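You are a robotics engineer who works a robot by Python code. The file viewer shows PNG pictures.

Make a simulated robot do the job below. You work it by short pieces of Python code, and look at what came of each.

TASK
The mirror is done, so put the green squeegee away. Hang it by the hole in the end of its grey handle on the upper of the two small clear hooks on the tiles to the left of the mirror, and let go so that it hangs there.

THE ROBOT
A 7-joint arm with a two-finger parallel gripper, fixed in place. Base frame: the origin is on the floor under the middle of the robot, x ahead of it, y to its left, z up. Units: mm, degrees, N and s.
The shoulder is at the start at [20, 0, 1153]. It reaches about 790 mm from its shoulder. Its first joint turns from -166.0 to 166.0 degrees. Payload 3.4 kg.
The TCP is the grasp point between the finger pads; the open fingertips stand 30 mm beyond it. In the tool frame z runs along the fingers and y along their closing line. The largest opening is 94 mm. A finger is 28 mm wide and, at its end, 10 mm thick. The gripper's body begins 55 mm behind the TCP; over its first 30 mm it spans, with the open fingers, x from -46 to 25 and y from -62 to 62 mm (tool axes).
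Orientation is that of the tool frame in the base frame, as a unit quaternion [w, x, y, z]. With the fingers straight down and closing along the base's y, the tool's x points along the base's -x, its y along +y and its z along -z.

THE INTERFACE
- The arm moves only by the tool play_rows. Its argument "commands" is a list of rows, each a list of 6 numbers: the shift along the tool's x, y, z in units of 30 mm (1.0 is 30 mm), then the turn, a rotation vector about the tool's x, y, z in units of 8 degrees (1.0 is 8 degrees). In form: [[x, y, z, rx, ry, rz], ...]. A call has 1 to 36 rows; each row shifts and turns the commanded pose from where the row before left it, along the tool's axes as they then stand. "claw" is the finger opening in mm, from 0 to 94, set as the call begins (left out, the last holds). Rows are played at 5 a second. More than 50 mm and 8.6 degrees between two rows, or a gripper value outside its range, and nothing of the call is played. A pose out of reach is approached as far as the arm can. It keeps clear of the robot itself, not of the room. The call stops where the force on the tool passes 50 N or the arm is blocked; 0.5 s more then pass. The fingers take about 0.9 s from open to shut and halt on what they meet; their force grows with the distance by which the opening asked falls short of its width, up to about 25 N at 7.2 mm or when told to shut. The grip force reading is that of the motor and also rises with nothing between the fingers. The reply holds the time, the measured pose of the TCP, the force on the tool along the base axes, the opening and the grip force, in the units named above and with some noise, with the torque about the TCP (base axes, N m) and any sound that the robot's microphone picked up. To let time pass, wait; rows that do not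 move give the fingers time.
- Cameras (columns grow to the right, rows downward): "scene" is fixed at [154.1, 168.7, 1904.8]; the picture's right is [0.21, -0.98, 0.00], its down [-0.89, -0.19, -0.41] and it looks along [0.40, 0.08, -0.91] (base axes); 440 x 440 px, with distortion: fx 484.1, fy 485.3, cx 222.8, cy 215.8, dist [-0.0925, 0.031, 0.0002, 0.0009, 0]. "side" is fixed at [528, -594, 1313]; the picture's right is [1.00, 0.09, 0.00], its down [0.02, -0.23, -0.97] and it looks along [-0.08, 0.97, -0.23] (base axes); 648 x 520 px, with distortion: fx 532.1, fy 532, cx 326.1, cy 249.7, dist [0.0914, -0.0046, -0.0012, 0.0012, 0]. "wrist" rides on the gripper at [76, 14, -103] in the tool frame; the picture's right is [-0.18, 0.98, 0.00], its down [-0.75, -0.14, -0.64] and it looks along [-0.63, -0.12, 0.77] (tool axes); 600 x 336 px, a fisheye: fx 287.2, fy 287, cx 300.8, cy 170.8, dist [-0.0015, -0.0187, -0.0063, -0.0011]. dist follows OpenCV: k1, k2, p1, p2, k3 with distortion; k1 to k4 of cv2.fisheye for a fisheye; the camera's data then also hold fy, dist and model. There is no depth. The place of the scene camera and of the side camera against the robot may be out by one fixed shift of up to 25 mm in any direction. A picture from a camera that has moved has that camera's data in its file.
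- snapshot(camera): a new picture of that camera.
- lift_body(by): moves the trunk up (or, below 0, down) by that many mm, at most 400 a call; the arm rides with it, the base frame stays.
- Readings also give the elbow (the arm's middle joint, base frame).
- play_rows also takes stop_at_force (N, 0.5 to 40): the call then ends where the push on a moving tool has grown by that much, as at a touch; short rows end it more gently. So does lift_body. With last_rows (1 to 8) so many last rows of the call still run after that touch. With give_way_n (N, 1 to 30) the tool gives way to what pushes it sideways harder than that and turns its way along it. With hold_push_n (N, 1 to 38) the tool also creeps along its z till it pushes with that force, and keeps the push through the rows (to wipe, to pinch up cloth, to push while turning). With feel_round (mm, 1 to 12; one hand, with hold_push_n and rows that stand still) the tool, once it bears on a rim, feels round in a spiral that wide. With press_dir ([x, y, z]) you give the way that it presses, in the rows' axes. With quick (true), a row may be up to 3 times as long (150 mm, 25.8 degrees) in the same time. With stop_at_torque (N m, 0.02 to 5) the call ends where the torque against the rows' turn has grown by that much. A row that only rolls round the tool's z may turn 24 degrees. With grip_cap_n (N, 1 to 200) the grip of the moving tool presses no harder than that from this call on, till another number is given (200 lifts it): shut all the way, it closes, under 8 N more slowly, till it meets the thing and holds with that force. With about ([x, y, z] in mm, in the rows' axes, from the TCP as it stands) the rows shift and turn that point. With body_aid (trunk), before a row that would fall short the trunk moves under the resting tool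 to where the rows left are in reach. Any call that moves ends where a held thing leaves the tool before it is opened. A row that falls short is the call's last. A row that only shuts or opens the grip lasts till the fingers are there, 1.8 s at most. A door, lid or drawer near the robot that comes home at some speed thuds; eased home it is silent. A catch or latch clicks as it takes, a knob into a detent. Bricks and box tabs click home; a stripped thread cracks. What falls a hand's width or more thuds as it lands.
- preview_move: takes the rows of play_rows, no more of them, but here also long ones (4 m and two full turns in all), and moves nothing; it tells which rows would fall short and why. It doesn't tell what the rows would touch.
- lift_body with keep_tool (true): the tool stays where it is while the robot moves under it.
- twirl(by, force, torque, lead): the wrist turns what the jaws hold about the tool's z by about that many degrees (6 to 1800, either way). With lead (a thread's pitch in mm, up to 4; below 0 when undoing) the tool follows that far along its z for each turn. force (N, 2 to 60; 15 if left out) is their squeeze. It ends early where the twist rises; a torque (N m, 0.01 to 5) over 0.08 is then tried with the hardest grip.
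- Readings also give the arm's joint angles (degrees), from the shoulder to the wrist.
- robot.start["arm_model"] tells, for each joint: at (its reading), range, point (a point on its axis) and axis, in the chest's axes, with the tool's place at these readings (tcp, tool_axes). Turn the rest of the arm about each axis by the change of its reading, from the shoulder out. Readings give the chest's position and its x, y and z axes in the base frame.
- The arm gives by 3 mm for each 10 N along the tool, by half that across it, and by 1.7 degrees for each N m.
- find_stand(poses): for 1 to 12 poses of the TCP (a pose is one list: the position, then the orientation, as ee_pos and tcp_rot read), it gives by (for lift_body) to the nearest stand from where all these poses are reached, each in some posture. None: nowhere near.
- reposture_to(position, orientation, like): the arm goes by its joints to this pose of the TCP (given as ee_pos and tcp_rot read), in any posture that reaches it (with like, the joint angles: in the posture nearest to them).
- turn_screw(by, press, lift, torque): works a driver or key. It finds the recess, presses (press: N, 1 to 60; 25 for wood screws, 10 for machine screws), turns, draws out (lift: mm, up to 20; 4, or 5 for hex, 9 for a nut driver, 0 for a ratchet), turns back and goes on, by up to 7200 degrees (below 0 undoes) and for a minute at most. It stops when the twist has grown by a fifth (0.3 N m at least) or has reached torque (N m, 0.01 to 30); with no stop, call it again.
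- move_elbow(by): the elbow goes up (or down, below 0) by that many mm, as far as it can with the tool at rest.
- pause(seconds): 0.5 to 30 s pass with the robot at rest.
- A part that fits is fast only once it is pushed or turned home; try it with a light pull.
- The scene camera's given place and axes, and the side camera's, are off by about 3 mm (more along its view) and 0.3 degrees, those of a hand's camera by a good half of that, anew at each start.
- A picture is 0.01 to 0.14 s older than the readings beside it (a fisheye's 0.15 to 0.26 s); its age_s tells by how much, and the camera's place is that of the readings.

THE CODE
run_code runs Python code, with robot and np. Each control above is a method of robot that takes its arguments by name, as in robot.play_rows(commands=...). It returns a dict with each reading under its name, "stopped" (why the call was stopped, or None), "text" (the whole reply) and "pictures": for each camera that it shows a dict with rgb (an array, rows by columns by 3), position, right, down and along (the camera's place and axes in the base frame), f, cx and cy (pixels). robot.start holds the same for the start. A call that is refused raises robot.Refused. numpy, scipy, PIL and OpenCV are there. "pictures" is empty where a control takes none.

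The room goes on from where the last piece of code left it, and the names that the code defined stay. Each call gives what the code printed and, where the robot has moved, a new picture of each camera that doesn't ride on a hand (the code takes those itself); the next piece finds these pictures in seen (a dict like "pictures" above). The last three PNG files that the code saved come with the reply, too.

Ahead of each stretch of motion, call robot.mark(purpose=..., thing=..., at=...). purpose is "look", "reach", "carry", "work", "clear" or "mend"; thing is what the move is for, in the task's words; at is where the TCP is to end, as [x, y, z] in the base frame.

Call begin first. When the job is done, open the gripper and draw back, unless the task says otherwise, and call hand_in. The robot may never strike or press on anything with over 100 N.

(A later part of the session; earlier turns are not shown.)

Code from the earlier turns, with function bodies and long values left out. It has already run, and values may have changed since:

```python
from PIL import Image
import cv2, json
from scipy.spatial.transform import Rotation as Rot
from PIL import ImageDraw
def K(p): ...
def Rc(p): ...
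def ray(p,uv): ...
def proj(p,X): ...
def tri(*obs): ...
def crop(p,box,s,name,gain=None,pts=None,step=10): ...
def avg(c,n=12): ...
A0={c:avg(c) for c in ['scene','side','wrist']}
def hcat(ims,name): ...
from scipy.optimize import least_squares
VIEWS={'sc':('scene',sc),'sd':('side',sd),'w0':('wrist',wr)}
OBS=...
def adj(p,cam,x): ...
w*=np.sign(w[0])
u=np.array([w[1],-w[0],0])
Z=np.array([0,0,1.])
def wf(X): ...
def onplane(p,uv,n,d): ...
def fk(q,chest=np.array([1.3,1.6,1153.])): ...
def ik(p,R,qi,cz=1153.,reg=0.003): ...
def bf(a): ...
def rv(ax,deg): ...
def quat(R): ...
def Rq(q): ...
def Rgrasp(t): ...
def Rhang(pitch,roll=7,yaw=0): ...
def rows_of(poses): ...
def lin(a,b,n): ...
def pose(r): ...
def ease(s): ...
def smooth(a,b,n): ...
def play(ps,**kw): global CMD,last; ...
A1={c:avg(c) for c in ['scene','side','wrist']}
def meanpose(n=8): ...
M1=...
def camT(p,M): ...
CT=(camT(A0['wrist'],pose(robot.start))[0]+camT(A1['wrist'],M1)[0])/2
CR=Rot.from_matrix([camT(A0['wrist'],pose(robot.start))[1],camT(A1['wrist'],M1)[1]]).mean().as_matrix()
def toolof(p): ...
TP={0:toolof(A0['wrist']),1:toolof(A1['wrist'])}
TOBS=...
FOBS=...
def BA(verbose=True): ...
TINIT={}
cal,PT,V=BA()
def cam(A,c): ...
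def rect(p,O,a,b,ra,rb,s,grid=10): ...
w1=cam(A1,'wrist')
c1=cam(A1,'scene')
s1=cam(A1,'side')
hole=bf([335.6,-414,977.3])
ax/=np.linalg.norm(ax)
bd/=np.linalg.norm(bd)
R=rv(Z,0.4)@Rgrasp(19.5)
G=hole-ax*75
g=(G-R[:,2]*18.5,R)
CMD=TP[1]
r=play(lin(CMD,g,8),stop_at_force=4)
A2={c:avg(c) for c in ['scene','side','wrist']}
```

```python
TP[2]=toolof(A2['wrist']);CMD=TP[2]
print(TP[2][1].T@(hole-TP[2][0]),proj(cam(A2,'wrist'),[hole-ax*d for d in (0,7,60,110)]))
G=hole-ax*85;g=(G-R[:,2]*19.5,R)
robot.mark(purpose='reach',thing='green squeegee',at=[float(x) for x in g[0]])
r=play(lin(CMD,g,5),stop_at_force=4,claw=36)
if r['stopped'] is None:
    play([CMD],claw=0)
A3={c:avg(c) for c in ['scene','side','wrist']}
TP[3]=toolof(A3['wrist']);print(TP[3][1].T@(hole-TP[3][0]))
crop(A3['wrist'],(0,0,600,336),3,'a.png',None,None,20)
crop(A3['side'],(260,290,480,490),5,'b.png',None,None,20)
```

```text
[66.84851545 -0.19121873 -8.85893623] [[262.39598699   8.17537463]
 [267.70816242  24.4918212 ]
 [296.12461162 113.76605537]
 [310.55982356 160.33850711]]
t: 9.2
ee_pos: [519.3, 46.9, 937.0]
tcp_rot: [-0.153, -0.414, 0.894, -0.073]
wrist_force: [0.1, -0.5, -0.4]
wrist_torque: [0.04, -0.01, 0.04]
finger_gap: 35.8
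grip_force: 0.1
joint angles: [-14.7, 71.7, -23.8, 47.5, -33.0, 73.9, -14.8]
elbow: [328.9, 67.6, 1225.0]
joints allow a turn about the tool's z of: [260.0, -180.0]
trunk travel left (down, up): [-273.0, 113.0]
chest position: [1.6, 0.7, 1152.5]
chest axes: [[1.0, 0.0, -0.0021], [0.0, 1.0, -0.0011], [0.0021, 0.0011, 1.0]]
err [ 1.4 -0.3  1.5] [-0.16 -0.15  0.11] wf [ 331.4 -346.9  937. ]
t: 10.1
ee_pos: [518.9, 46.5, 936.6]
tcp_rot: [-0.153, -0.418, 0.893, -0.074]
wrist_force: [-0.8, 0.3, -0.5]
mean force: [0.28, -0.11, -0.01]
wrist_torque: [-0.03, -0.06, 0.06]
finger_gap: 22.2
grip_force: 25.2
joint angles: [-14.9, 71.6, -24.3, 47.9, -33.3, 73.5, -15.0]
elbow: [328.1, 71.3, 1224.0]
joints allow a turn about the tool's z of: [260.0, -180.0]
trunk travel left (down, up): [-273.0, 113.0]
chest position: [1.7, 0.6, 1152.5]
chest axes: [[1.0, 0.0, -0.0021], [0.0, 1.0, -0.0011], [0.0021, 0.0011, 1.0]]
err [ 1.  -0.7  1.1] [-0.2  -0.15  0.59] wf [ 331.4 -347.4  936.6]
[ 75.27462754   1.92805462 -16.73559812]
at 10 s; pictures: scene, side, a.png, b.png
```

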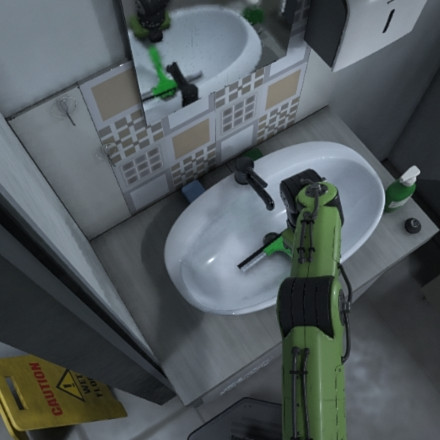

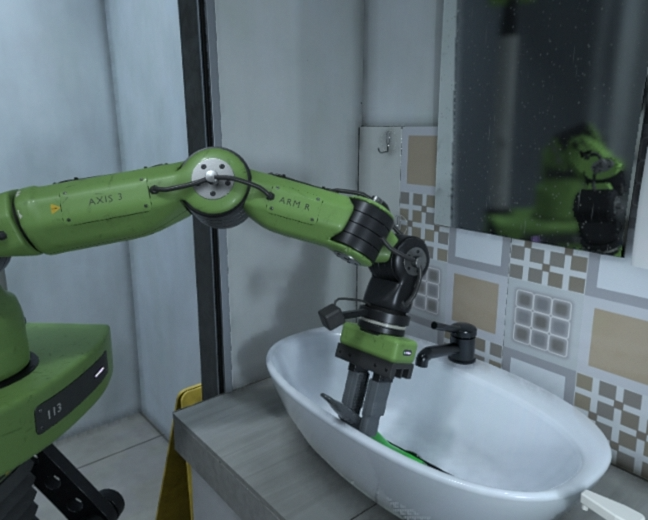

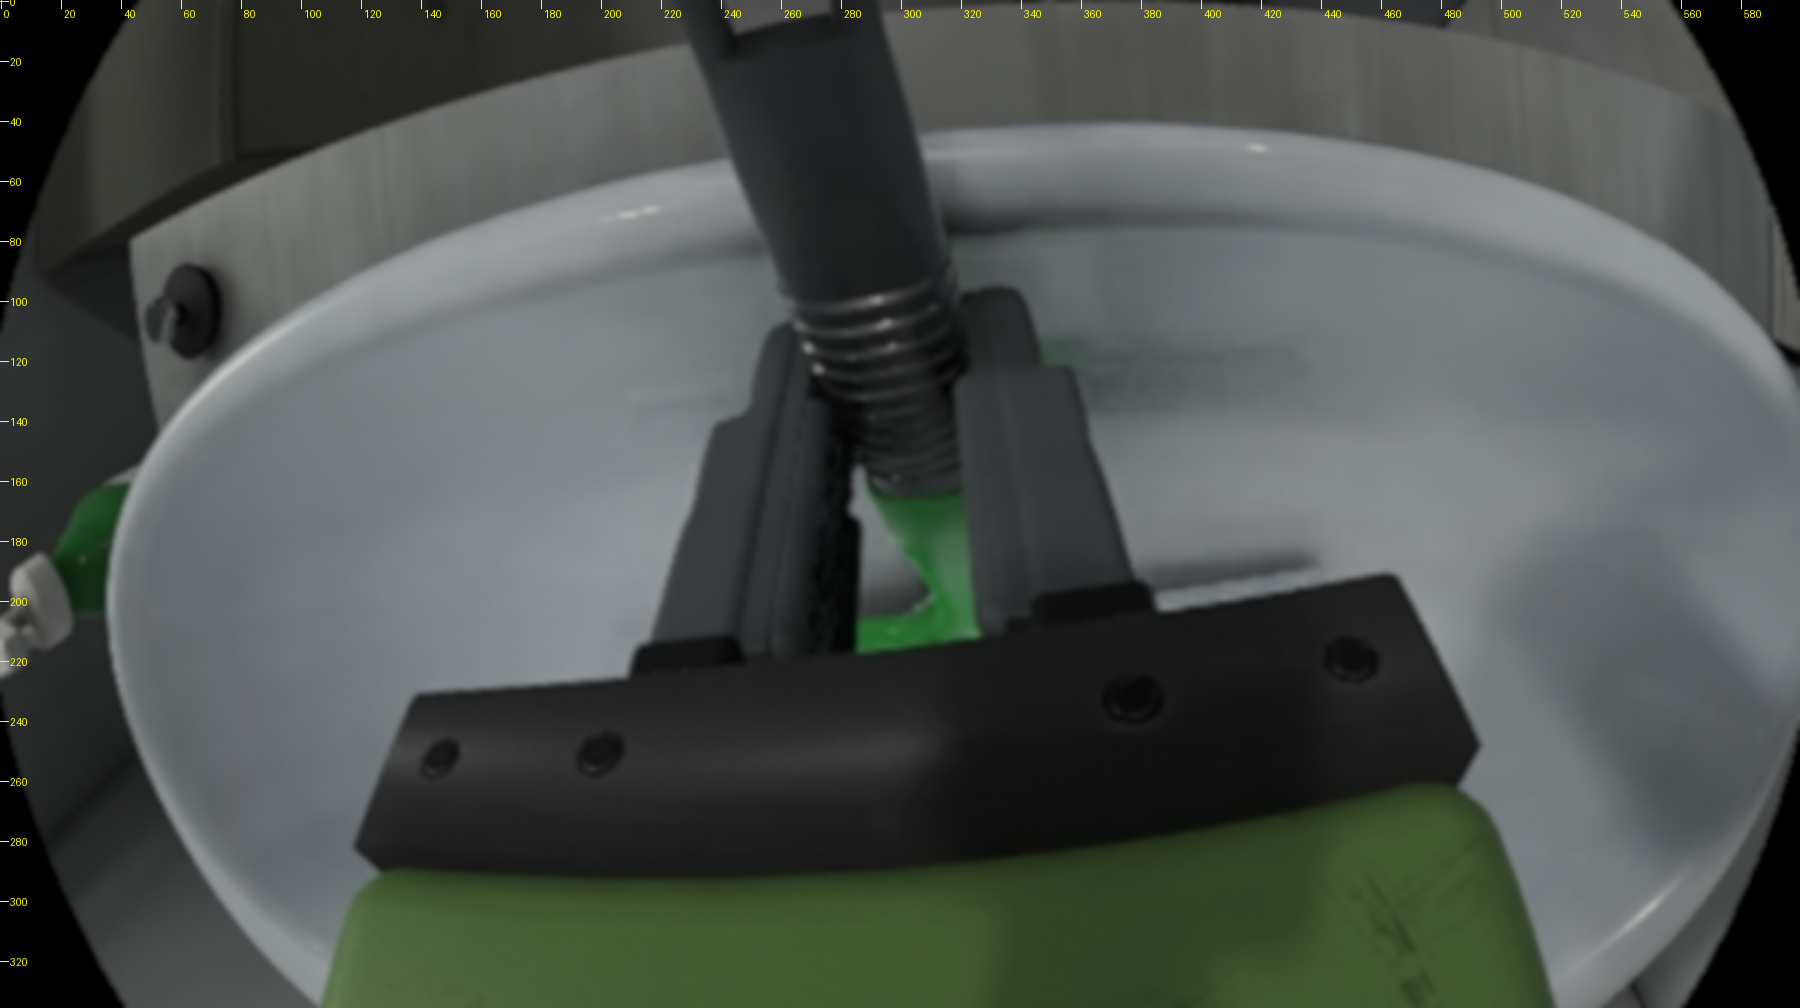

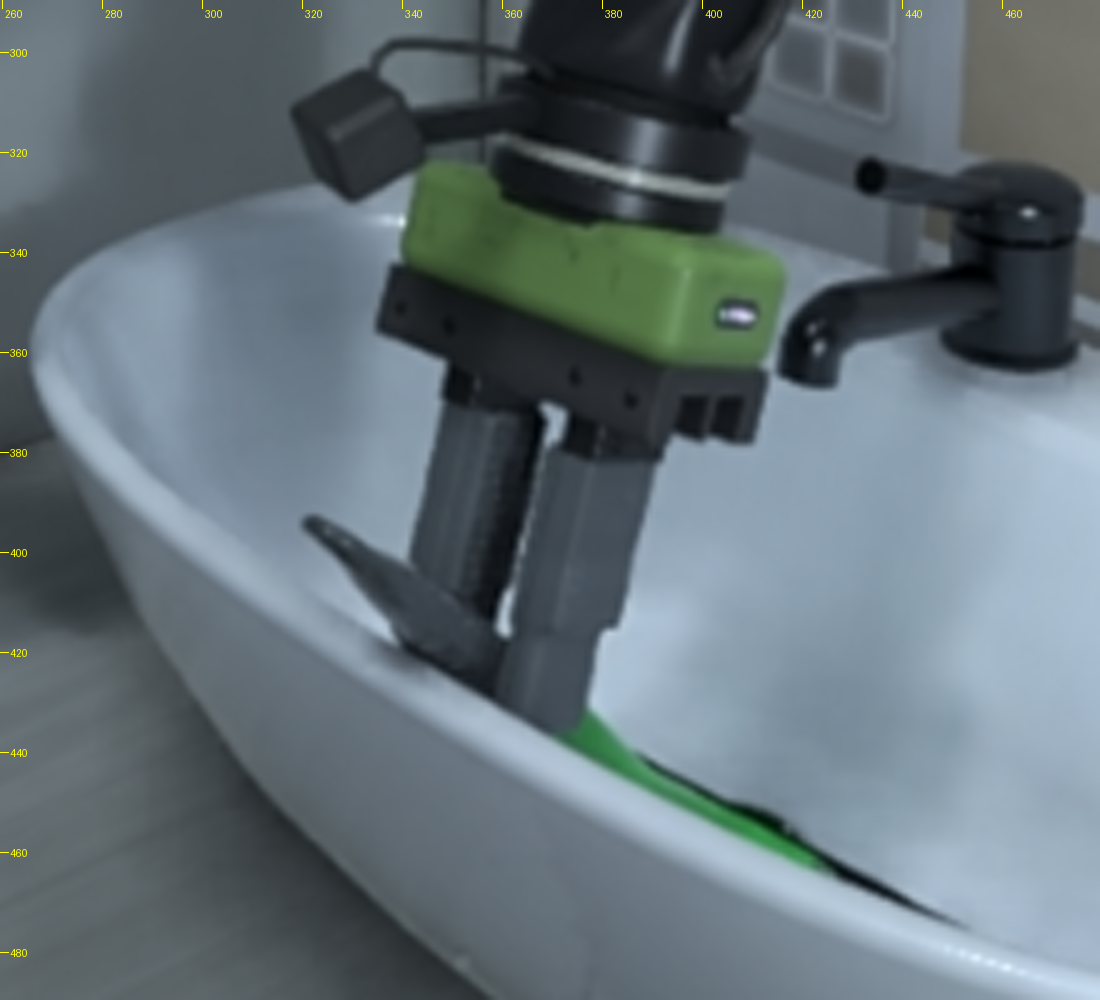

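```python
from scipy.interpolate import PchipInterpolator as Pc
p3,R3=TP[3]
tl=lambda X:R3.T@(X-p3)
Ht=tl(hole);axt=R3.T@ax;BLt=tl(PT['bladeL']);BRt=tl(PT['bladeR']);print(Ht,axt,BLt,BRt)
B=np.degrees(np.arctan2(-axt[2],axt[0]));print('b',B)
def hangpose(hw,tilt,roll,yaw=0):
    R=Rhang(B+tilt,roll,yaw); return bf(hw)-R@Ht,R
end=hangpose([42,-75,1264],14,9.5);print(wf(end[0]))
ts=[0,.2,.4,.6,.8,1]
pos=Pc(ts,np.array([wf(p3),[329,-378,1035],[305,-382,1135],[235,-325,1185],[140,-225,1193],wf(end[0])]))
yaw0=np.degrees(np.arctan2(-R3[1,0],-R3[0,0])-np.arctan2(w[1],w[0]))
def Rof(yaw,pitch,roll): return rv(Z,yaw)@Rhang(pitch,roll)
ang=Pc(ts,np.array([[180+yaw0,109.6,0],[178,104,0],[128,86,0],[66,66,2],[18,49,7],[0,B+14,9.5]]))
E0=Rot.from_matrix(Rof(*ang(0)).T@R3).as_rotvec();print(np.degrees(E0))
def at(s): return bf(pos(s)),Rof(*ang(s))@Rot.from_rotvec(E0*(1-s)).as_matrix()
N=36
tt=np.linspace(0,1,N+1);vel=np.minimum(1,np.minimum(tt[1:]-.5/N+.03,1-tt[1:]+.5/N+.03)/.14);ss=np.concatenate([[0],np.cumsum(vel)/vel.sum()])
path=[at(s) for s in ss[1:]]
rows=np.array(rows_of([TP[3]]+path));print(np.linalg.norm(rows[:,:3],axis=1).max()*30,np.linalg.norm(rows[:,3:],axis=1).max()*8)
tap=np.array([bf(x) for x in list(np.linspace([318,-218,955],[318,-210,978],4))+list(np.linspace([318,-210,978],[315,-120,960],10))+list(np.linspace([317,-193,1012],[315,-120,985],10))])
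q=np.array(last['joint angles'])
for p,R in path[::2]+path[-1:]:
    bl_=np.array([p+R@x for x in np.linspace(BLt,BRt,23)]);W=np.array([wf(x) for x in bl_])
    q,e=ik(p,R,q)
    print(wf(p),'tap',np.linalg.norm(bl_[:,None]-tap[None],axis=2).min().round(),'min',W.min(0),'maxw',W[:,1].max(),q.round(),round(e,1))
print(robot.preview_move(commands=rows.tolist())['text'])
nrm=np.cross(bd,ax)
rect(cam(A2,'wrist'),hole,-bd,ax,(-20,20),(-30,20),14,5).save('a.png')
```

```text
[ 75.27462754   1.92805462 -16.73559812] [ 0.90135974  0.01024727 -0.4329499 ] [-130.94874756  111.76515929   73.0473836 ] [-132.15034443 -111.05143462   76.48223867]
b 25.65635931257228
[  51.4 -110.2 1196. ]
[ 0.19840695 39.04250765 -0.07034251]
22.446973564758608 10.122750811810997
[ 331.3 -350.7  941.2] tap 132.0 min [ 210.7 -262.1  826. ] maxw -240.5 [-15.  71. -25.  49. -34.  73. -15.] 0.0
[ 331.2 -358.2  959.4] tap 114.0 min [ 211.1 -266.6  846.1] maxw -246.7 [-16.  67. -27.  54. -36.  71. -15.] 0.0
[ 330.6 -368.5  987.9] tap 91.0 min [ 213.5 -271.6  876. ] maxw -258.7 [-16.  62. -28.  58. -37.  71. -15.] 0.0
[ 329.7 -375.9 1017.9] tap 72.0 min [ 217.9 -272.7  906.2] maxw -271.7 [-15.  58. -26.  60. -37.  74. -13.] 0.0
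[ 328.  -378.9 1048.6] tap 59.0 min [ 225.4 -285.7  936. ] maxw -267.3 [-12.  56. -21.  58. -34.  81.  -9.] 0.0
[ 322.5 -380.6 1082. ] tap 57.0 min [ 246.7 -322.4  964.8] maxw -253.3 [ -7.  55.  -9.  51. -23.  93.  -3.] 0.0
[ 313.9 -381.7 1113.7] tap 53.0 min [ 277.1 -375.7  990. ] maxw -243.5 [ -4.  57.   0.  41.  -8. 106.   4.] 0.0
[ 303.3 -381.8 1137.9] tap 50.0 min [ 304.6 -425.2 1008.7] maxw -243.7 [ -1.  58.   7.  34.   4. 115.  12.] 0.0
[ 286.5 -371.8 1157.7] tap 53.0 min [ 324.  -456.6 1022.8] maxw -243.1 [  3.  57.  19.  35.   9. 115.  30.] 0.0
[ 263.6 -351.6 1174.3] tap 58.0 min [ 321.  -463.5 1033.4] maxw -241.2 [  6.  52.  30.  42.  31. 107.  34.] 0.0
[ 238.6 -328.2 1184.3] tap 62.0 min [ 250.  -447.2 1038.1] maxw -240.5 [10. 51. 50. 47. 63. 92. 29.] 0.0
[ 212.2 -303.2 1188.1] tap 61.0 min [ 184.1 -412.6 1036.8] maxw -239.2 [28. 59. 96. 70. 63. 55. 62.] 0.0
[ 182.5 -272.5 1190.6] tap 60.0 min [ 124.  -360.1 1033.9] maxw -233.3 [ 30.  65. 109.  87.  59.  30.  89.] 0.0
[ 152.4 -239.3 1192.4] tap 65.0 min [  77.5 -303.5 1031.4] maxw -221.9 [ 25.  64. 110.  95.  59.  11. 108.] 0.0
[ 124.3 -206.3 1193.7] tap 79.0 min [  43.  -254.5 1030.3] maxw -204.5 [ 16.  62. 107.  94.  62.   1. 118.] 0.0
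[  97.  -172.2 1194.9] tap 101.0 min [  12.8 -207.6 1029.7] maxw -184.2 [  5.  60. 102.  88.  65.  -6. 126.] 0.0
[  71.5 -138.3 1195.7] tap 128.0 min [ -13.4 -165.8 1029.3] maxw -160.7 [ -6.  59.  95.  77.  67.  -9. 127.] 0.0
[  55.5 -116.  1196. ] tap 145.0 min [ -29.3 -142.6 1029.2] maxw -141.5 [-14.  59.  91.  67.  67.  -9. 125.] 0.0
[  51.4 -110.2 1196. ] tap 149.0 min [ -33.3 -137.5 1029.2] maxw -135.7 [-16.  59.  90.  64.  67.  -9. 124.] 0.0
every row is in reach
at 10 s; pictures: scene, side, a.png
```

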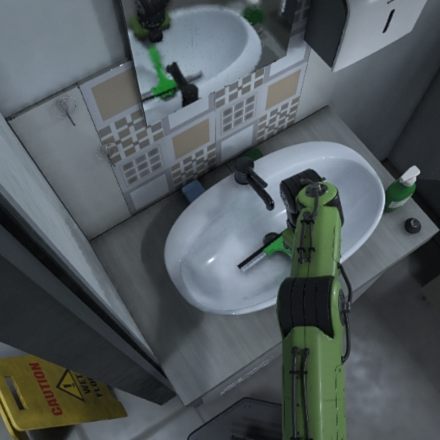

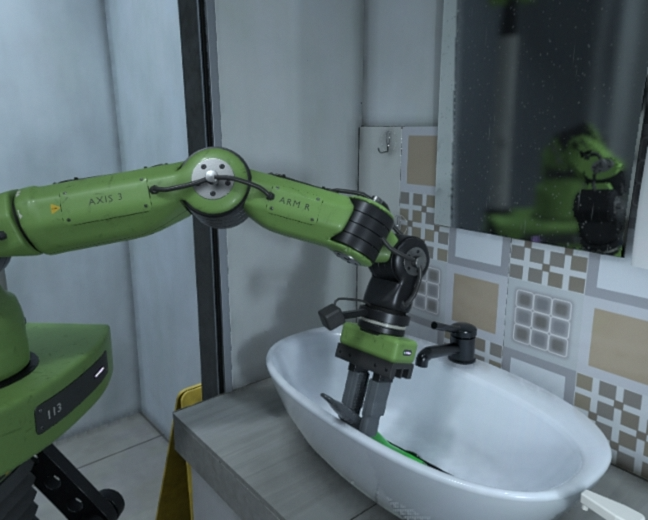

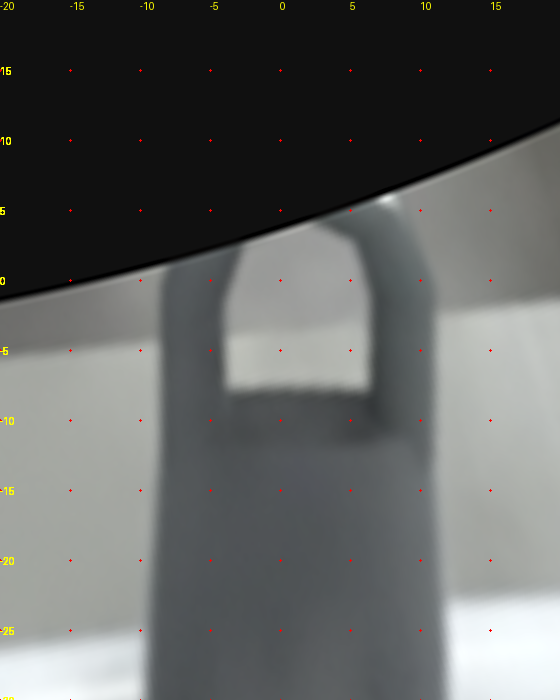

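```python
Ht=tl(hole-2.5*ax-1.2*bd);print(Ht)
end=hangpose([42,-75,1262],14,9.5)
pos=Pc(ts,np.array([wf(p3),[328,-388,1030],[298,-392,1120],[228,-330,1172],[135,-230,1190],wf(end[0])]))
ang=Pc(ts,np.array([[180+yaw0,70.5,0],[176,76,0],[126,76,0],[66,68,1],[18,52,6],[0,B+14,9.5]]))
E0=Rot.from_matrix(Rof(*ang(0)).T@R3).as_rotvec();print(np.degrees(E0))
def retime(at,N,dl=28,da=7.5,ramp=.1):
    s=np.linspace(0,1,401);P=[at(x) for x in s];r=np.array(rows_of(P))
    m=((np.linalg.norm(r[:,:3],axis=1)*30/dl)**4+(np.linalg.norm(r[:,3:],axis=1)*8/da)**4)**.25
    L=np.concatenate([[0],np.cumsum(m)]);L/=L[-1]
    t=(np.arange(N)+.5)/N;v=np.minimum(1,(np.minimum(t,1-t)+.015)/ramp)
    return [at(x) for x in np.interp(np.cumsum(v)/v.sum(),L,s)]
path=retime(at,36)
rows=np.array(rows_of([TP[3]]+path));print(np.linalg.norm(rows[:,:3],axis=1).max()*30,np.linalg.norm(rows[:,3:],axis=1).max()*8)
q=np.array(last['joint angles'])
for p,R in path[::2]+path[-1:]:
    bl_=np.array([p+R@x for x in np.linspace(BLt,BRt,23)]);W=np.array([wf(x) for x in bl_])
    q,e=ik(p,R,q)
    print(wf(p),'tap',np.linalg.norm(bl_[:,None]-tap[None],axis=2).min().round(),'min',W.min(0),'maxw',W[:,1].max(),q.round(),round(e,1))
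print(robot.preview_move(commands=rows.tolist())['text'])
print('chest corner',[wf(onplane(V['sd'],(110,326),np.array([0,1.,0]),y)) for y in (-100,0,100)])
```

```text
[ 73.01475774   0.70259645 -15.6347271 ]
[ 0.20645827 -0.05744938  0.00010351]
26.0140138175252 7.006517321485823
[ 331.3 -352.6  943. ] tap 130.0 min [ 210.7 -263.5  828.3] maxw -242.0 [-15.  70. -25.  50. -34.  72. -15.] 0.0
[ 330.7 -370.6  975.3] tap 100.0 min [ 212.7 -272.6  865.3] maxw -258.2 [-17.  63. -30.  61. -37.  67. -16.] 0.0
[ 328.4 -387.3 1023.9] tap 69.0 min [ 222.6 -283.4  918.1] maxw -272.4 [-15.  55. -29.  67. -37.  68. -12.] 0.0
[ 322.5 -390.1 1061.9] tap 55.0 min [ 243.6 -313.3  956.1] maxw -255.2 [-11.  50. -20.  65. -33.  76.  -2.] 0.0
[ 314.6 -391.2 1086.2] tap 50.0 min [ 270.4 -349.4  980.3] maxw -241.4 [ -7.  47. -12.  65. -26.  81.   8.] 0.0
[ 305.8 -391.8 1106.2] tap 41.0 min [ 299.1 -387.7 1000.3] maxw -235.7 [ -3.  44.  -4.  66. -20.  84.  18.] 0.0
[ 295.5 -391.7 1123.7] tap 47.0 min [ 326.7 -425.5 1017.7] maxw -238.6 [  0.  41.   3.  68. -14.  84.  28.] 0.0
[ 282.3 -383.9 1138.7] tap 63.0 min [ 347.8 -453.9 1030.7] maxw -243.2 [ 3. 40. 12. 68. -7. 85. 39.] 0.0
[ 266.9 -369.7 1151.5] tap 78.0 min [ 360.7 -470.5 1039.8] maxw -248.6 [ 6. 40. 21. 68.  0. 85. 51.] 0.0
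[ 249.7 -352.  1162.4] tap 88.0 min [ 332.3 -475.7 1046.1] maxw -255.4 [ 9. 39. 31. 68.  7. 83. 63.] 0.0
[ 230.8 -332.7 1171. ] tap 94.0 min [ 277.5 -469.5 1049.6] maxw -263.2 [13. 39. 41. 71. 13. 77. 76.] 0.0
[ 210.  -312.4 1177.2] tap 96.0 min [ 219.3 -451.2 1049.5] maxw -270.1 [17. 39. 52. 76. 16. 68. 90.] 0.0
[ 187.7 -289.6 1182.2] tap 93.0 min [ 161.9 -418.2 1046.4] maxw -271.5 [ 20.  38.  60.  83.  18.  56. 105.] 0.0
[ 163.  -262.9 1186.4] tap 89.0 min [ 108.4 -371.6 1042. ] maxw -265.1 [ 20.  37.  66.  89.  20.  42. 119.] 0.0
[ 134.6 -229.4 1190. ] tap 87.0 min [  61.  -313.  1037.6] maxw -246.1 [ 14.  37.  67.  92.  25.  28. 131.] 0.0
[ 104.6 -189.9 1193.2] tap 97.0 min [  21.6 -249.2 1034.4] maxw -215.2 [  3.  38.  65.  90.  32.  18. 140.] 0.0
[  75.7 -147.4 1195.7] tap 122.0 min [ -10.2 -185.5 1031.9] maxw -177.1 [-10.  41.  60.  82.  40.  11. 144.] 0.0
[  56.1 -116.1 1196.5] tap 144.0 min [ -28.9 -144.3 1030.2] maxw -143.3 [-18.  45.  57.  74.  43.   8. 144.] 0.0
[  52.2 -109.6 1196.6] tap 149.0 min [ -32.5 -136.9 1029.8] maxw -135.1 [-20.  45.  56.  72.  43.   8. 144.] 0.0
every row is in reach
chest corner [array([ 254.2, -634.2, 1101.3]), array([ 145.4, -602. , 1061. ]), array([  36.7, -569.8, 1020.7])]
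at 10 s; pictures: scene, side
```

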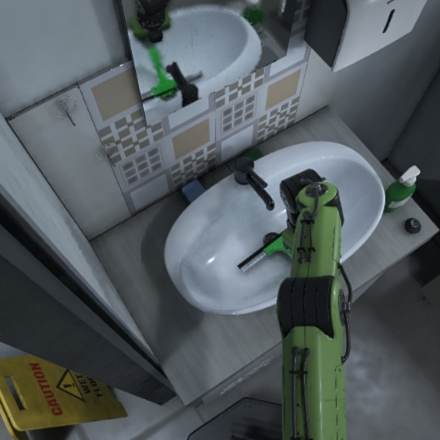

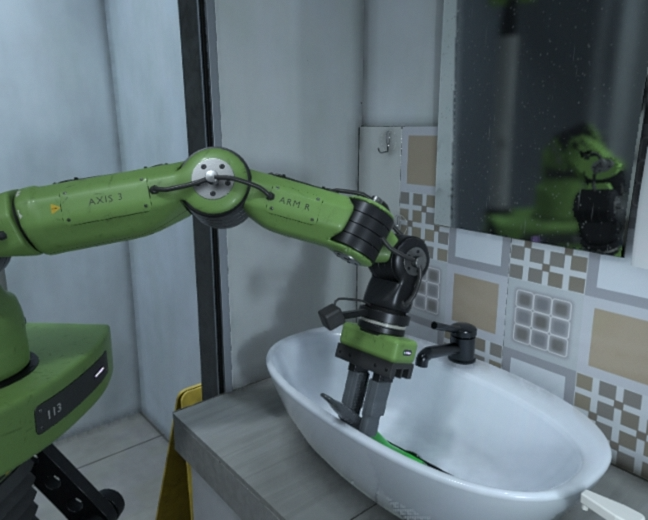

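```python
ts=[0,.07,.22,.4,.6,.8,1]
pos=Pc(ts,np.array([wf(p3),[331,-348,972],[328,-388,1048],[300,-396,1132],[228,-332,1178],[135,-230,1192],wf(end[0])]))
ang=Pc(ts,np.array([[180+yaw0,70.5,0],[180+yaw0,71.5,0],[176,75,0],[126,75,0],[66,68,1],[18,52,6],[0,B+14,9.5]]))
path=retime(at,36)
rows=np.array(rows_of([TP[3]]+path));mr=np.linalg.norm(rows[:,3:],axis=1).max()*8
cl=min(np.linalg.norm(np.array([p+R@x for x in np.linspace(BLt,BRt,23)])[:,None]-tap[None],axis=2).min() for p,R in path)
pv=robot.preview_move(commands=rows.tolist())['text'];print(mr,cl,pv)
if mr<8.5 and cl>42 and pv.startswith('every'):
    CMD=TP[3]
    robot.mark(purpose='carry',thing='green squeegee',at=[float(x) for x in end[0]])
    play(path)
    A4={c:avg(c,16) for c in ['scene','side','wrist']}
    TP[4]=toolof(A4['wrist']);p,R=TP[4];print(wf(p+R@Ht))
    pts=[p+R@x for x in (Ht,BLt,BRt)]+[PT['hooktip']]
    crop(A4['wrist'],(0,0,600,336),3,'a.png',None,None,20)
    crop(A4['side'],(290,110,430,300),6,'b.png',1,proj(cam(A4,'side'),pts),10)
    crop(A4['scene'],(30,80,200,260),6,'c.png',1,proj(cam(A4,'scene'),pts),10)
```

```text
7.170117706764354 49.41389004056578 every row is in reach
t: 17.6
ee_pos: [493.8, 410.7, 1200.5]
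tcp_rot: [-0.092, 0.821, 0.374, 0.421]
wrist_force: [0.1, 0.7, -1.0]
wrist_torque: [0.02, 0.03, 0.01]
finger_gap: 22.1
grip_force: 25.7
joint angles: [-17.8, 47.2, 63.3, 70.8, 48.4, 6.3, 139.6]
elbow: [247.5, 106.1, 1361.5]
joints allow a turn about the tool's z of: [60.0, -360.0]
trunk travel left (down, up): [-273.0, 113.0]
chest position: [1.7, 2.7, 1152.1]
chest axes: [[1.0, 0.0, -0.0017], [0.0, 1.0, -0.0019], [0.0017, 0.0019, 1.0]]
err [ 1.8 -1.6  3.9] [ 0.1  -0.01 -0.08] wf [  54.6 -109.4 1200.5]
[  44.4  -73.3 1264. ]
at 18 s; pictures: scene, side, a.png, b.png, c.png
```

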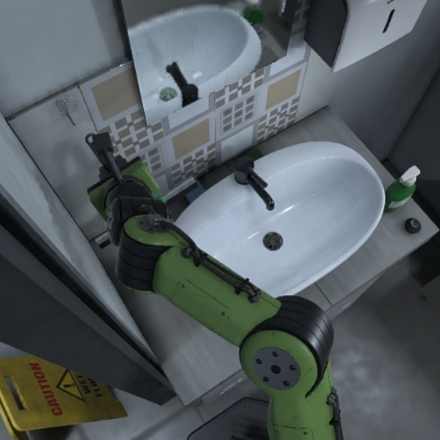

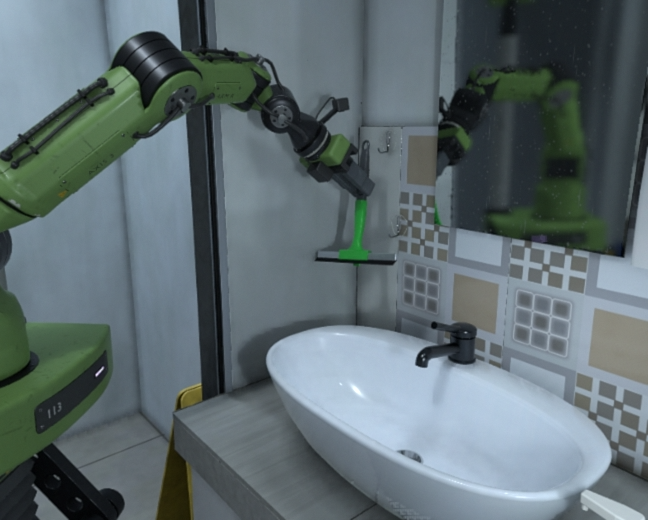

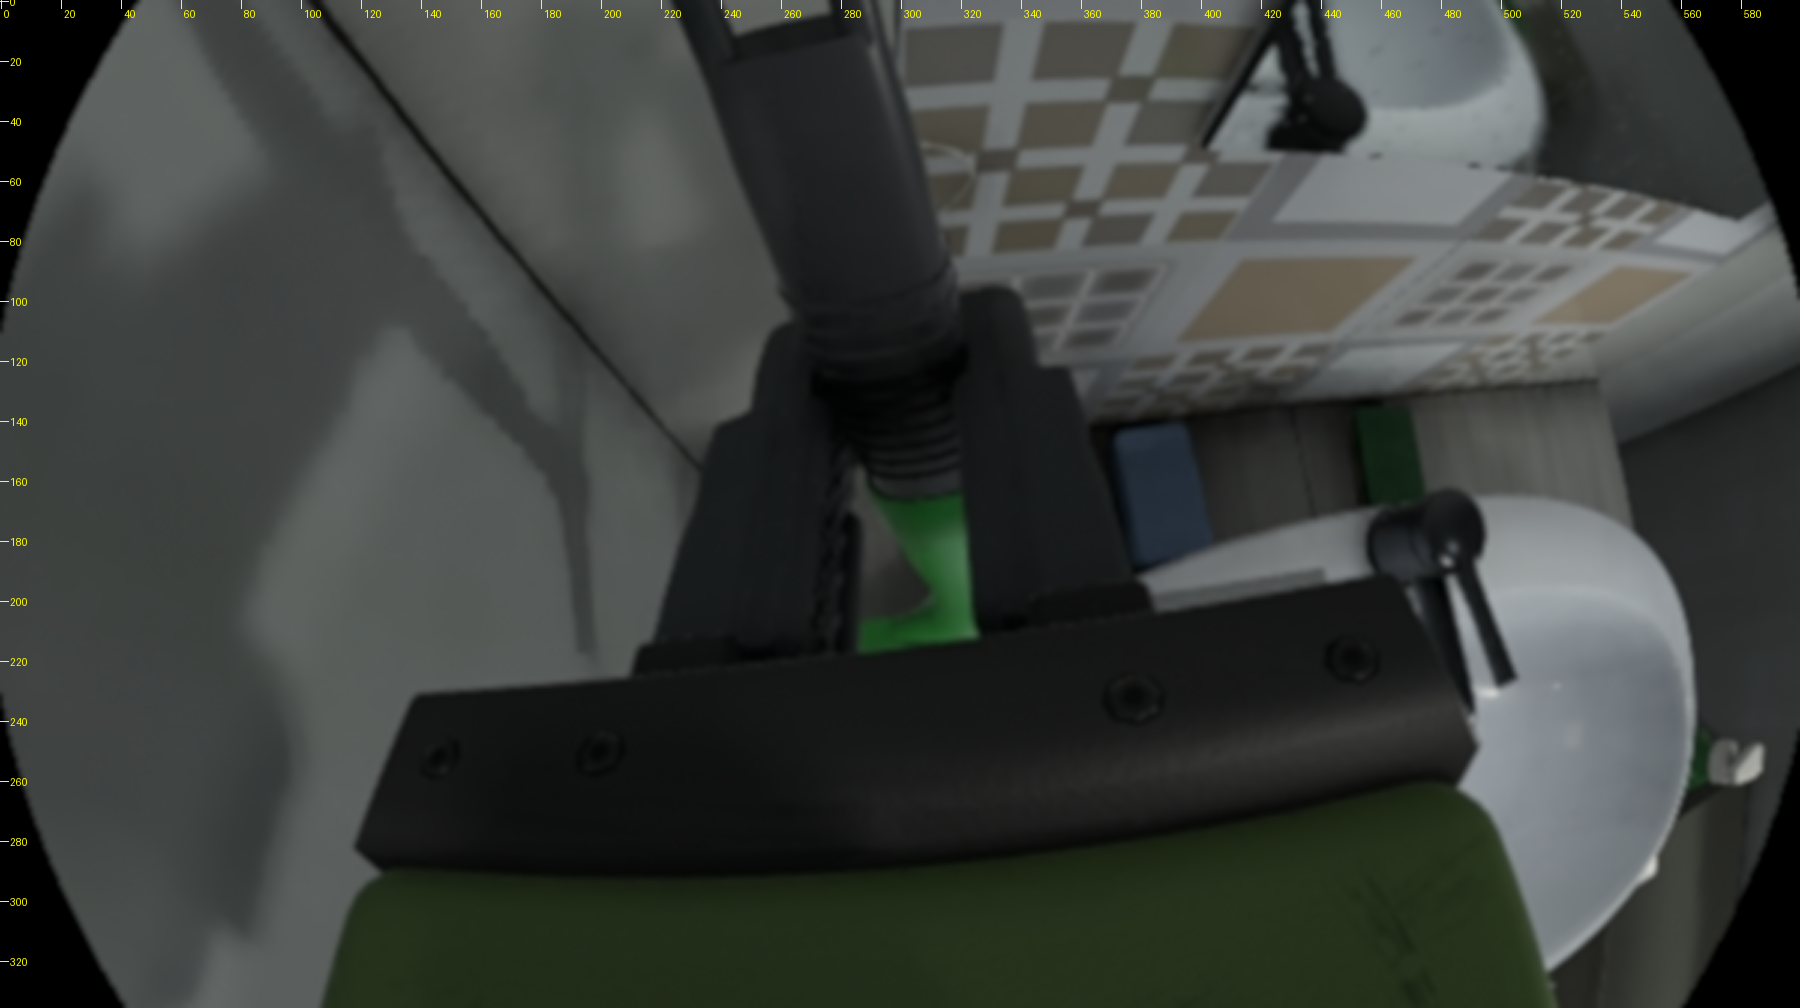

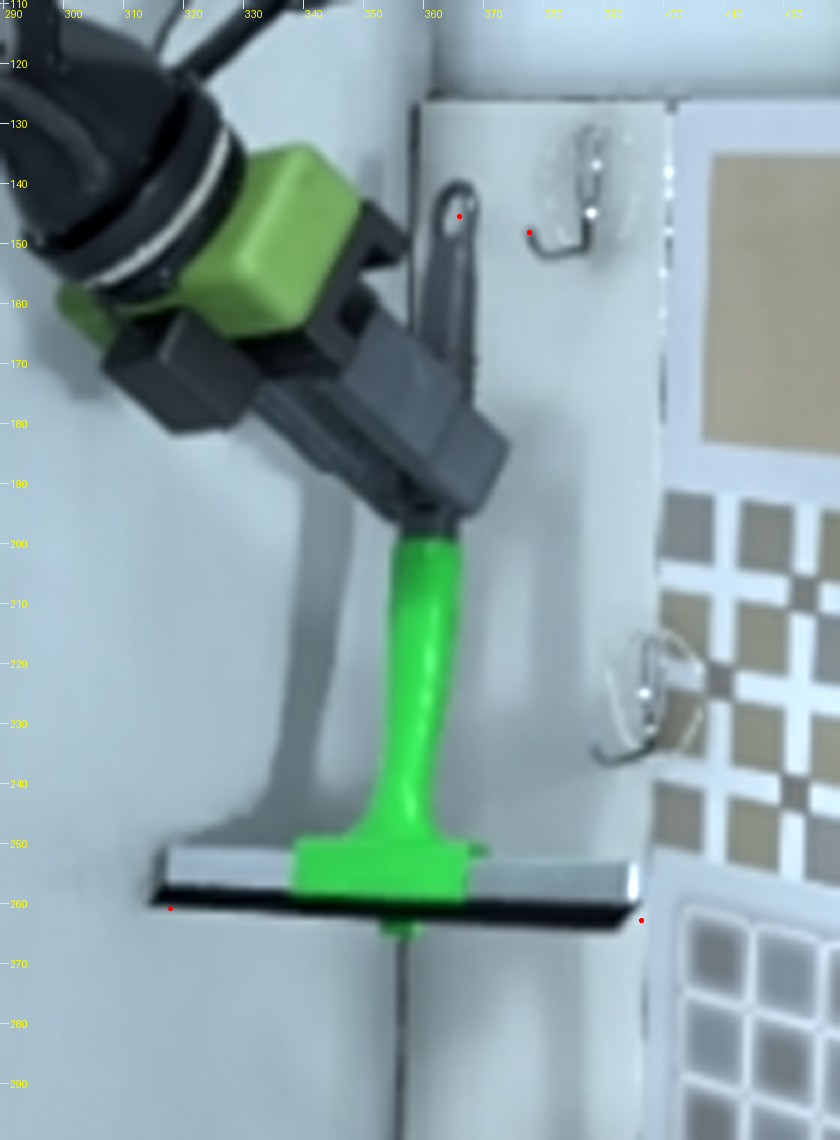

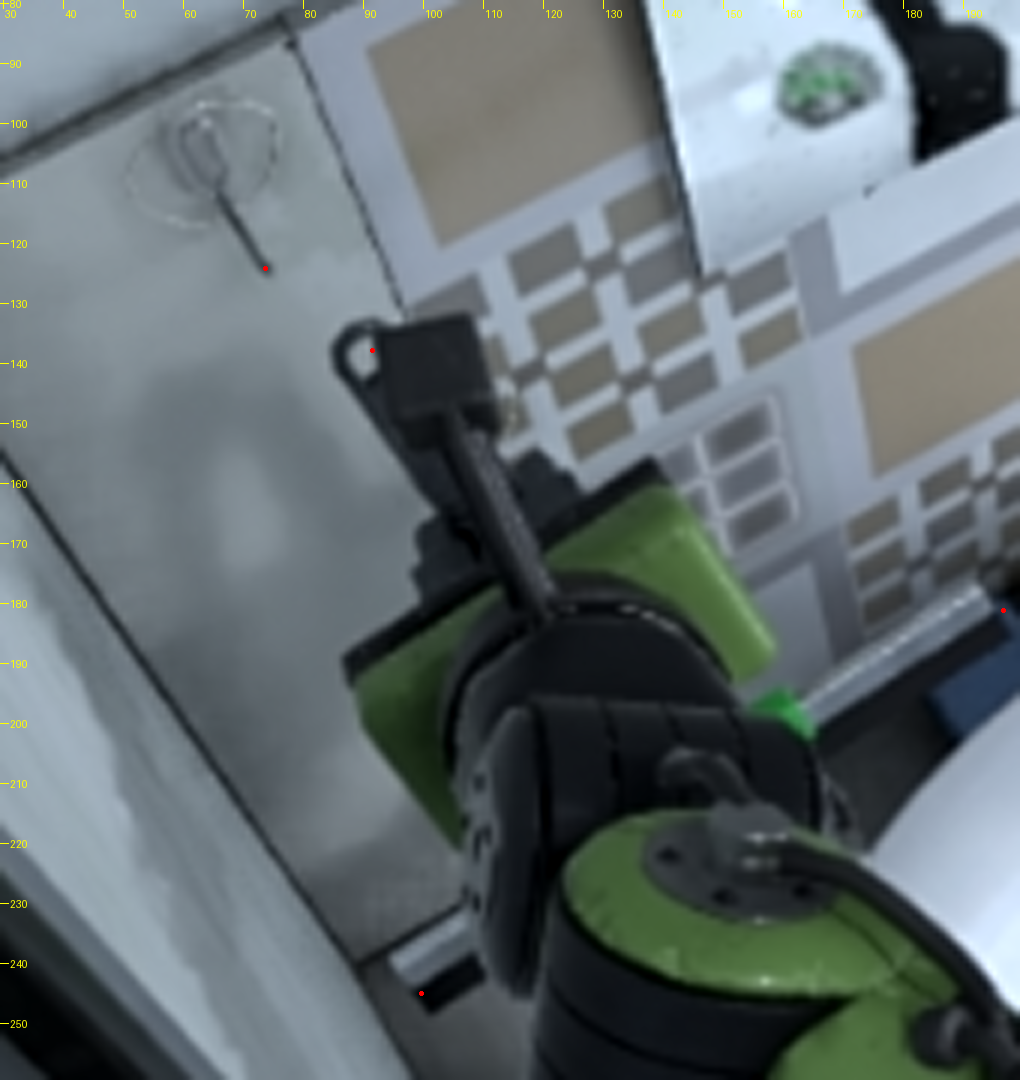

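```python
VIEWS['w4']=('wrist',A4['wrist'])
for n,uv in {'sq1':(374.8,29.3),'sq2':(359.3,68.8),'sq3':(330.5,52.5),'b2TL':(413,85.5),'b2TR':(471.5,85),'b2BR':(444,110.3),'b2BL':(391.5,113.5)}.items(): OBS[n]['w4']=uv
cal,PT,V=BA(False)
p,R=TP[4];s4,c4,w4=cam(A4,'side'),cam(A4,'scene'),cam(A4,'wrist')
print('hole',wf(p+R@Ht))
hcat([rect(q,p+R@Ht,R[:,1],R@axt,(-20,20),(-30,20),14,5) for q in (s4,c4,w4)],'a.png')
hcat([crop(s4,(355,130,395,165),18,None,1,None,5),crop(c4,(60,105,105,150),16,None,1,None,5)],'b.png')
hcat([crop(s4,(305,240,335,270),14,None,1,None,5),crop(c4,(85,228,115,258),14,None,1,None,5),crop(s4,(378,240,408,270),14,None,1,None,5),crop(c4,(178,168,208,198),14,None,1,None,5)],'c.png')
for nm,a,b in [('rubberL',(314.3,260.3),(101,248.5)),('chanL',(318.5,251),(94.5,239.5)),('hole',(365.6,145.2),(90.7,138.5))]:
    X=tri((s4,a),(c4,b));print(nm,wf(X[0]),X[1],R.T@(X[0]-p))
```

```text
s1 1 sd [-0.2  0. ] [ 24.8  39.  -67.5]
s1 1 w1 [-0.  0.] [ 24.8  39.  -67.5]
s2 1 sd [-0.4  0.2] [ 24.8  21.5 -67.5]
s2 1 w1 [-0.   0.1] [ 24.8  21.5 -67.5]
s3 1 sd [-0.1  0.1] [ 24.6 -21.4 -67.4]
s3 1 w1 [-0.  0.] [ 24.6 -21.4 -67.4]
s4 1 sd [-0.1  0.2] [ 24.2 -39.3 -67.1]
s4 1 w1 [-0.  0.] [ 24.2 -39.3 -67.1]
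cost 29.3375309167125 cal [-3.21 -6.45 -6.58 -0.18  0.4  -4.92 -0.01  0.37  0.06  0.66  0.73 -0.15 -0.02  0.03  0.04  0.36  0.87 -1.79  0.03 -0.06  0.07 13.55  0.94 27.17]
beigeTL [  83.1    2.1 1285.4] [1.2 1.1 1.3] [0.3, 0.3, 0.0]
beigeBL [  83.3    2.3 1193. ] [1.2 1.1 1.4] [0.2, 0.2]
tileTL [ -54.4    2.2 1301.5] [1.2 1.6 1.5] [0.2, 0.4, 0.6]
tileTR [  65.9    1.4 1301.1] [1.2 1.2 1.2] [0.3, 0.2, 0.4]
b2TL [ 207.3    3.5 1036.1] [1.1 0.6 1.5] [0.2, 0.2, 0.2]
b2TR [ 300.4    4.3 1036. ] [1.1 0.7 1.3] [0.5, 0.1, 0.2]
b2BR [301.6   3.2 944.9] [1.3 1.  1.8] [0.2, 0.5, 0.9]
b2BL [208.7   3.2 944.1] [1.3 0.8 1.8] [0.1, 0.7, 0.5]
sq1 [ 128.6    2.7 1146.9] [1.6 0.8 1.8] [1.0, 0.8, 0.7]
sq2 [ 128.9    2.8 1081.4] [1.1 0.7 1.5] [0.4, 0.1, 0.2]
sq3 [  95.5    2.1 1114.5] [1.1 0.8 1.5] [0.8, 0.1, 0.2]
corner [-52.7  -3.1 804.4] [3.5 4.1 8.9] [0.2, 0.3]
hole [ 336.2 -413.5  979.9] [1.2 0.8 1.2] [0.8, 0.9, 0.4]
bladeR [ 433.2 -238.4  824.9] [4.5 1.4 7.6] [0.0, 0.1]
hookbb [  32.1   -0.9 1265.6] [1.2 1.2 1.4] [0.3, 0.1, 0.3]
hooktip [  32.   -27.8 1259.7] [1.1 1.2 1.4] [0.0, 0.0]
mirBL [ 158.9   -1.8 1122.6] [1.2 1.1 1.4] [0.2, 0.2]
bladeL [ 211.2 -260.4  827.7] [0.5 1.  2.2] [1.0, 0.5, 0.1]
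ctrR [ 696.2 -444.5  797.6] [2.7 3.1 3.9] [0.1, 0.1]
ctrL [ -50.7 -451.2  802.9] [1.  1.1 1.7] [0.2, 0.5, 0.5]
hole [  44.4  -73.3 1264. ]
rubberL [ -31.5 -140.4 1036. ] [0.2, 0.2] [-133.35157119 -111.36270764   68.49537811]
chanL [ -33.7 -126.3 1053.4] [0.8, 0.8] [-110.87771296 -110.78028137   68.09980775]
hole [  42.8  -72.3 1267. ] [0.3, 0.3] [ 76.15926678  -0.39040372 -16.92544215]
at 18 s; pictures: a.png, b.png, c.png
```

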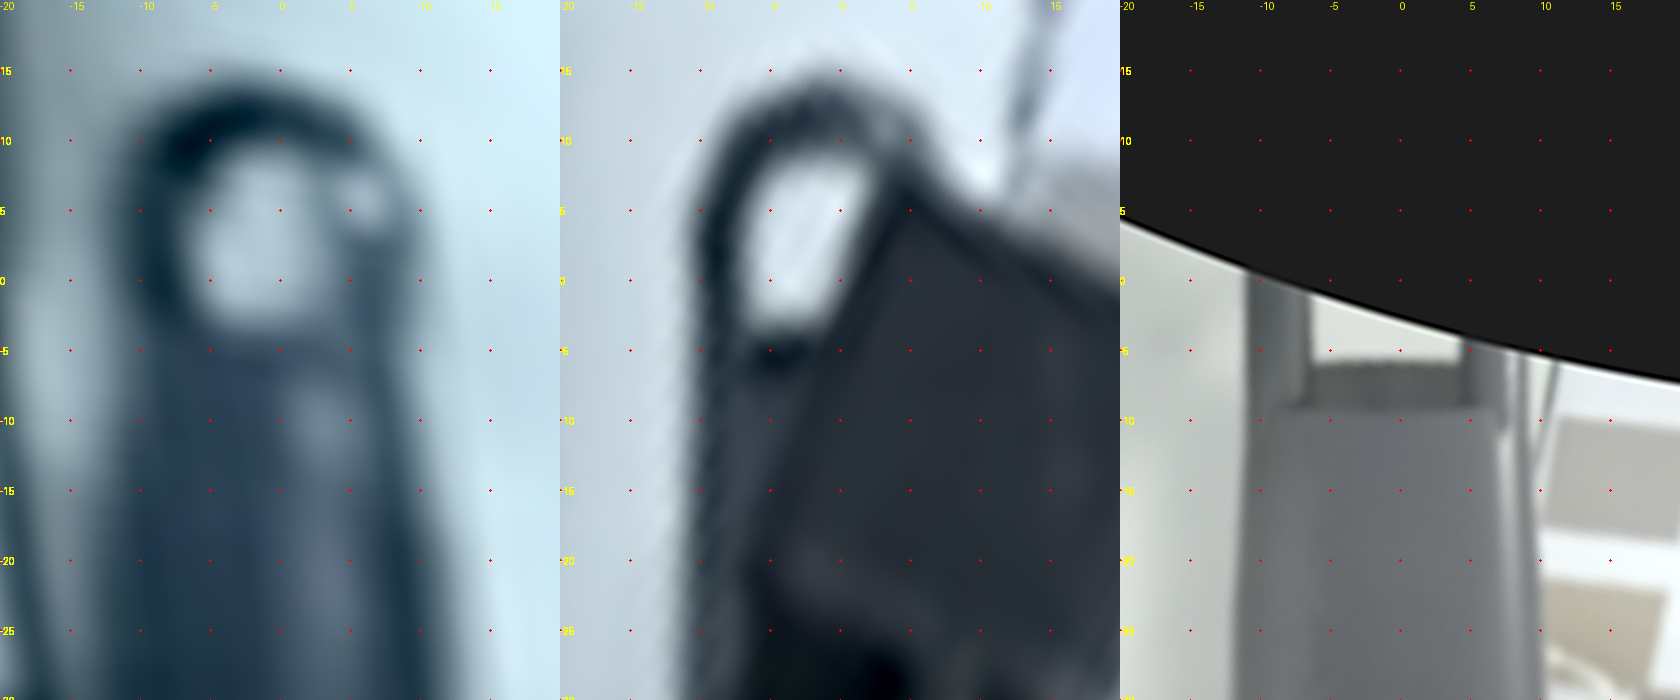

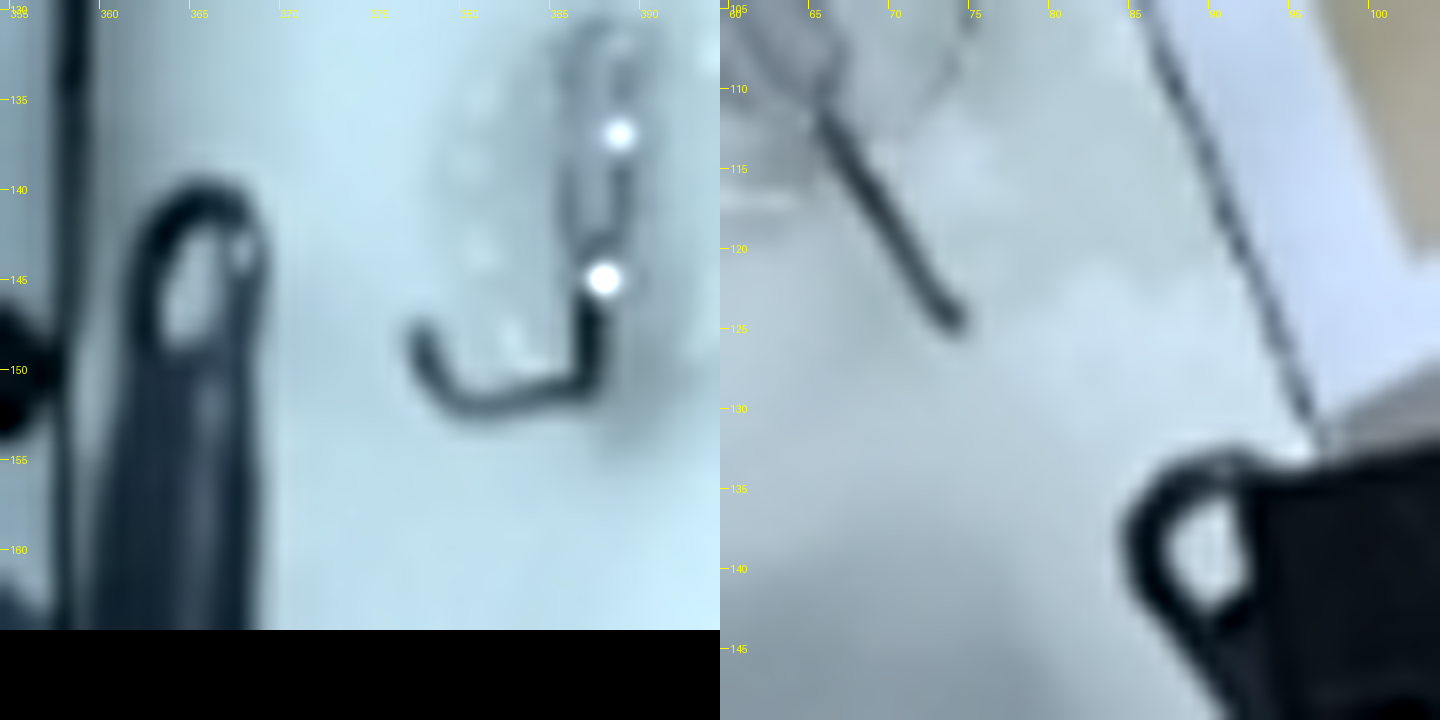

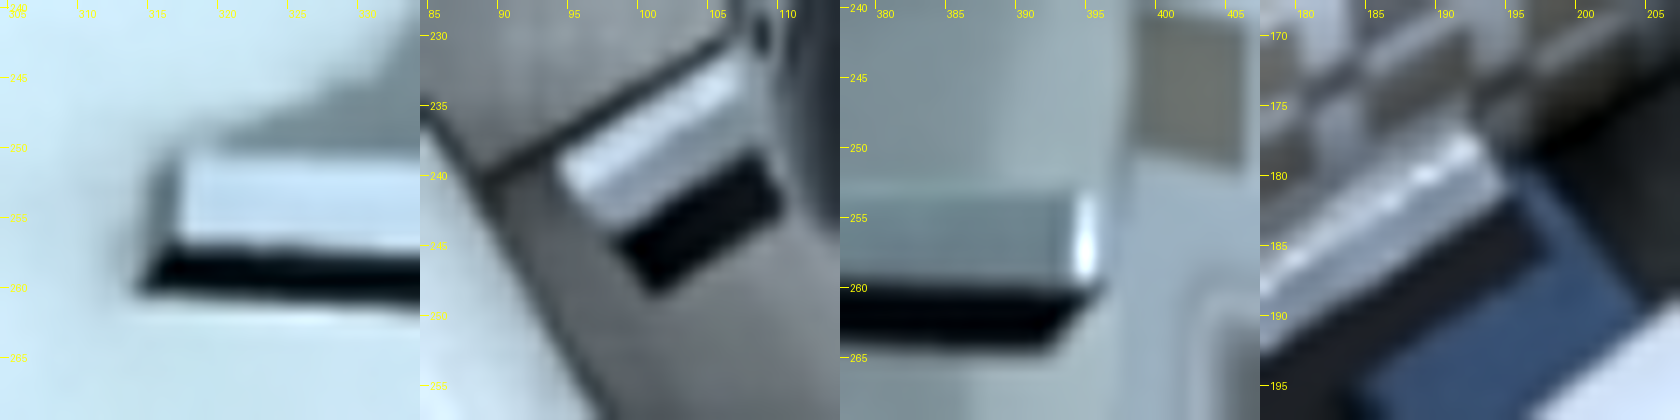

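```python
Ht=Ht+np.array([0,-1.3,0])+2.7*axt
CHL=np.array([-110.9,-110.8,68.1])
CMD=TP[4]
tgt=hangpose([32,-38,1260.5],14,9.5)
fin=hangpose([32,-18,1247.5],3,7.5)
print(robot.preview_move(commands=rows_of([CMD,tgt,hangpose([32,-17,1253],14,9.5),fin]))['text'])
robot.mark(purpose='carry',thing='green squeegee',at=[float(x) for x in tgt[0]])
play(smooth(CMD,tgt,7),stop_at_force=3)
def look(k):
    A={c:avg(c,16) for c in ['scene','side','wrist']}
    TP[k]=toolof(A['wrist']);p,R=TP[k];print('hole',wf(p+R@Ht),'chanL',wf(p+R@CHL),'finger',wf(p+R@[14,0,29]))
    s,c=cam(A,'side'),cam(A,'scene')
    hcat([rect(q,p+R@Ht,R[:,1],R@axt,(-20,20),(-25,25),14,5) for q in (s,c)],'a.png')
    hcat([crop(s,(360,130,400,170),18,None,1,proj(s,p+R@Ht),5),crop(c,(52,100,97,145),16,None,1,proj(c,p+R@Ht),5)],'b.png')
    hcat([crop(s,(310,110,440,290),4,None,1),crop(A['wrist'],(0,0,600,336),2,None,1,None,20)],'c.png')
    return A
A5=look(5)
```

```text
every row is in reach
t: 19.7
ee_pos: [510.4, 444.5, 1194.6]
tcp_rot: [-0.091, 0.822, 0.375, 0.419]
wrist_force: [-0.2, -0.3, -1.2]
wrist_torque: [0.02, 0.05, -0.01]
finger_gap: 22.1
grip_force: 25.3
joint angles: [-27.7, 52.6, 56.5, 53.8, 48.7, 11.0, 133.3]
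elbow: [243.7, 150.5, 1334.9]
joints allow a turn about the tool's z of: [90.0, -360.0]
trunk travel left (down, up): [-273.0, 113.0]
chest position: [1.7, 2.9, 1152.1]
chest axes: [[1.0, 0.0, -0.0016], [0.0, 1.0, -0.0021], [0.0016, 0.0021, 1.0]]
err [-1.7  0.7  1.9] [-0.13  0.17 -0.06] wf [  42.2  -73.9 1194.6]
hole [  30.8  -36.  1261.6] chanL [ -45.6  -90.3 1048.8] finger [  43.9  -40.2 1186.2]
at 20 s; pictures: scene, side, a.png, b.png, c.png
```

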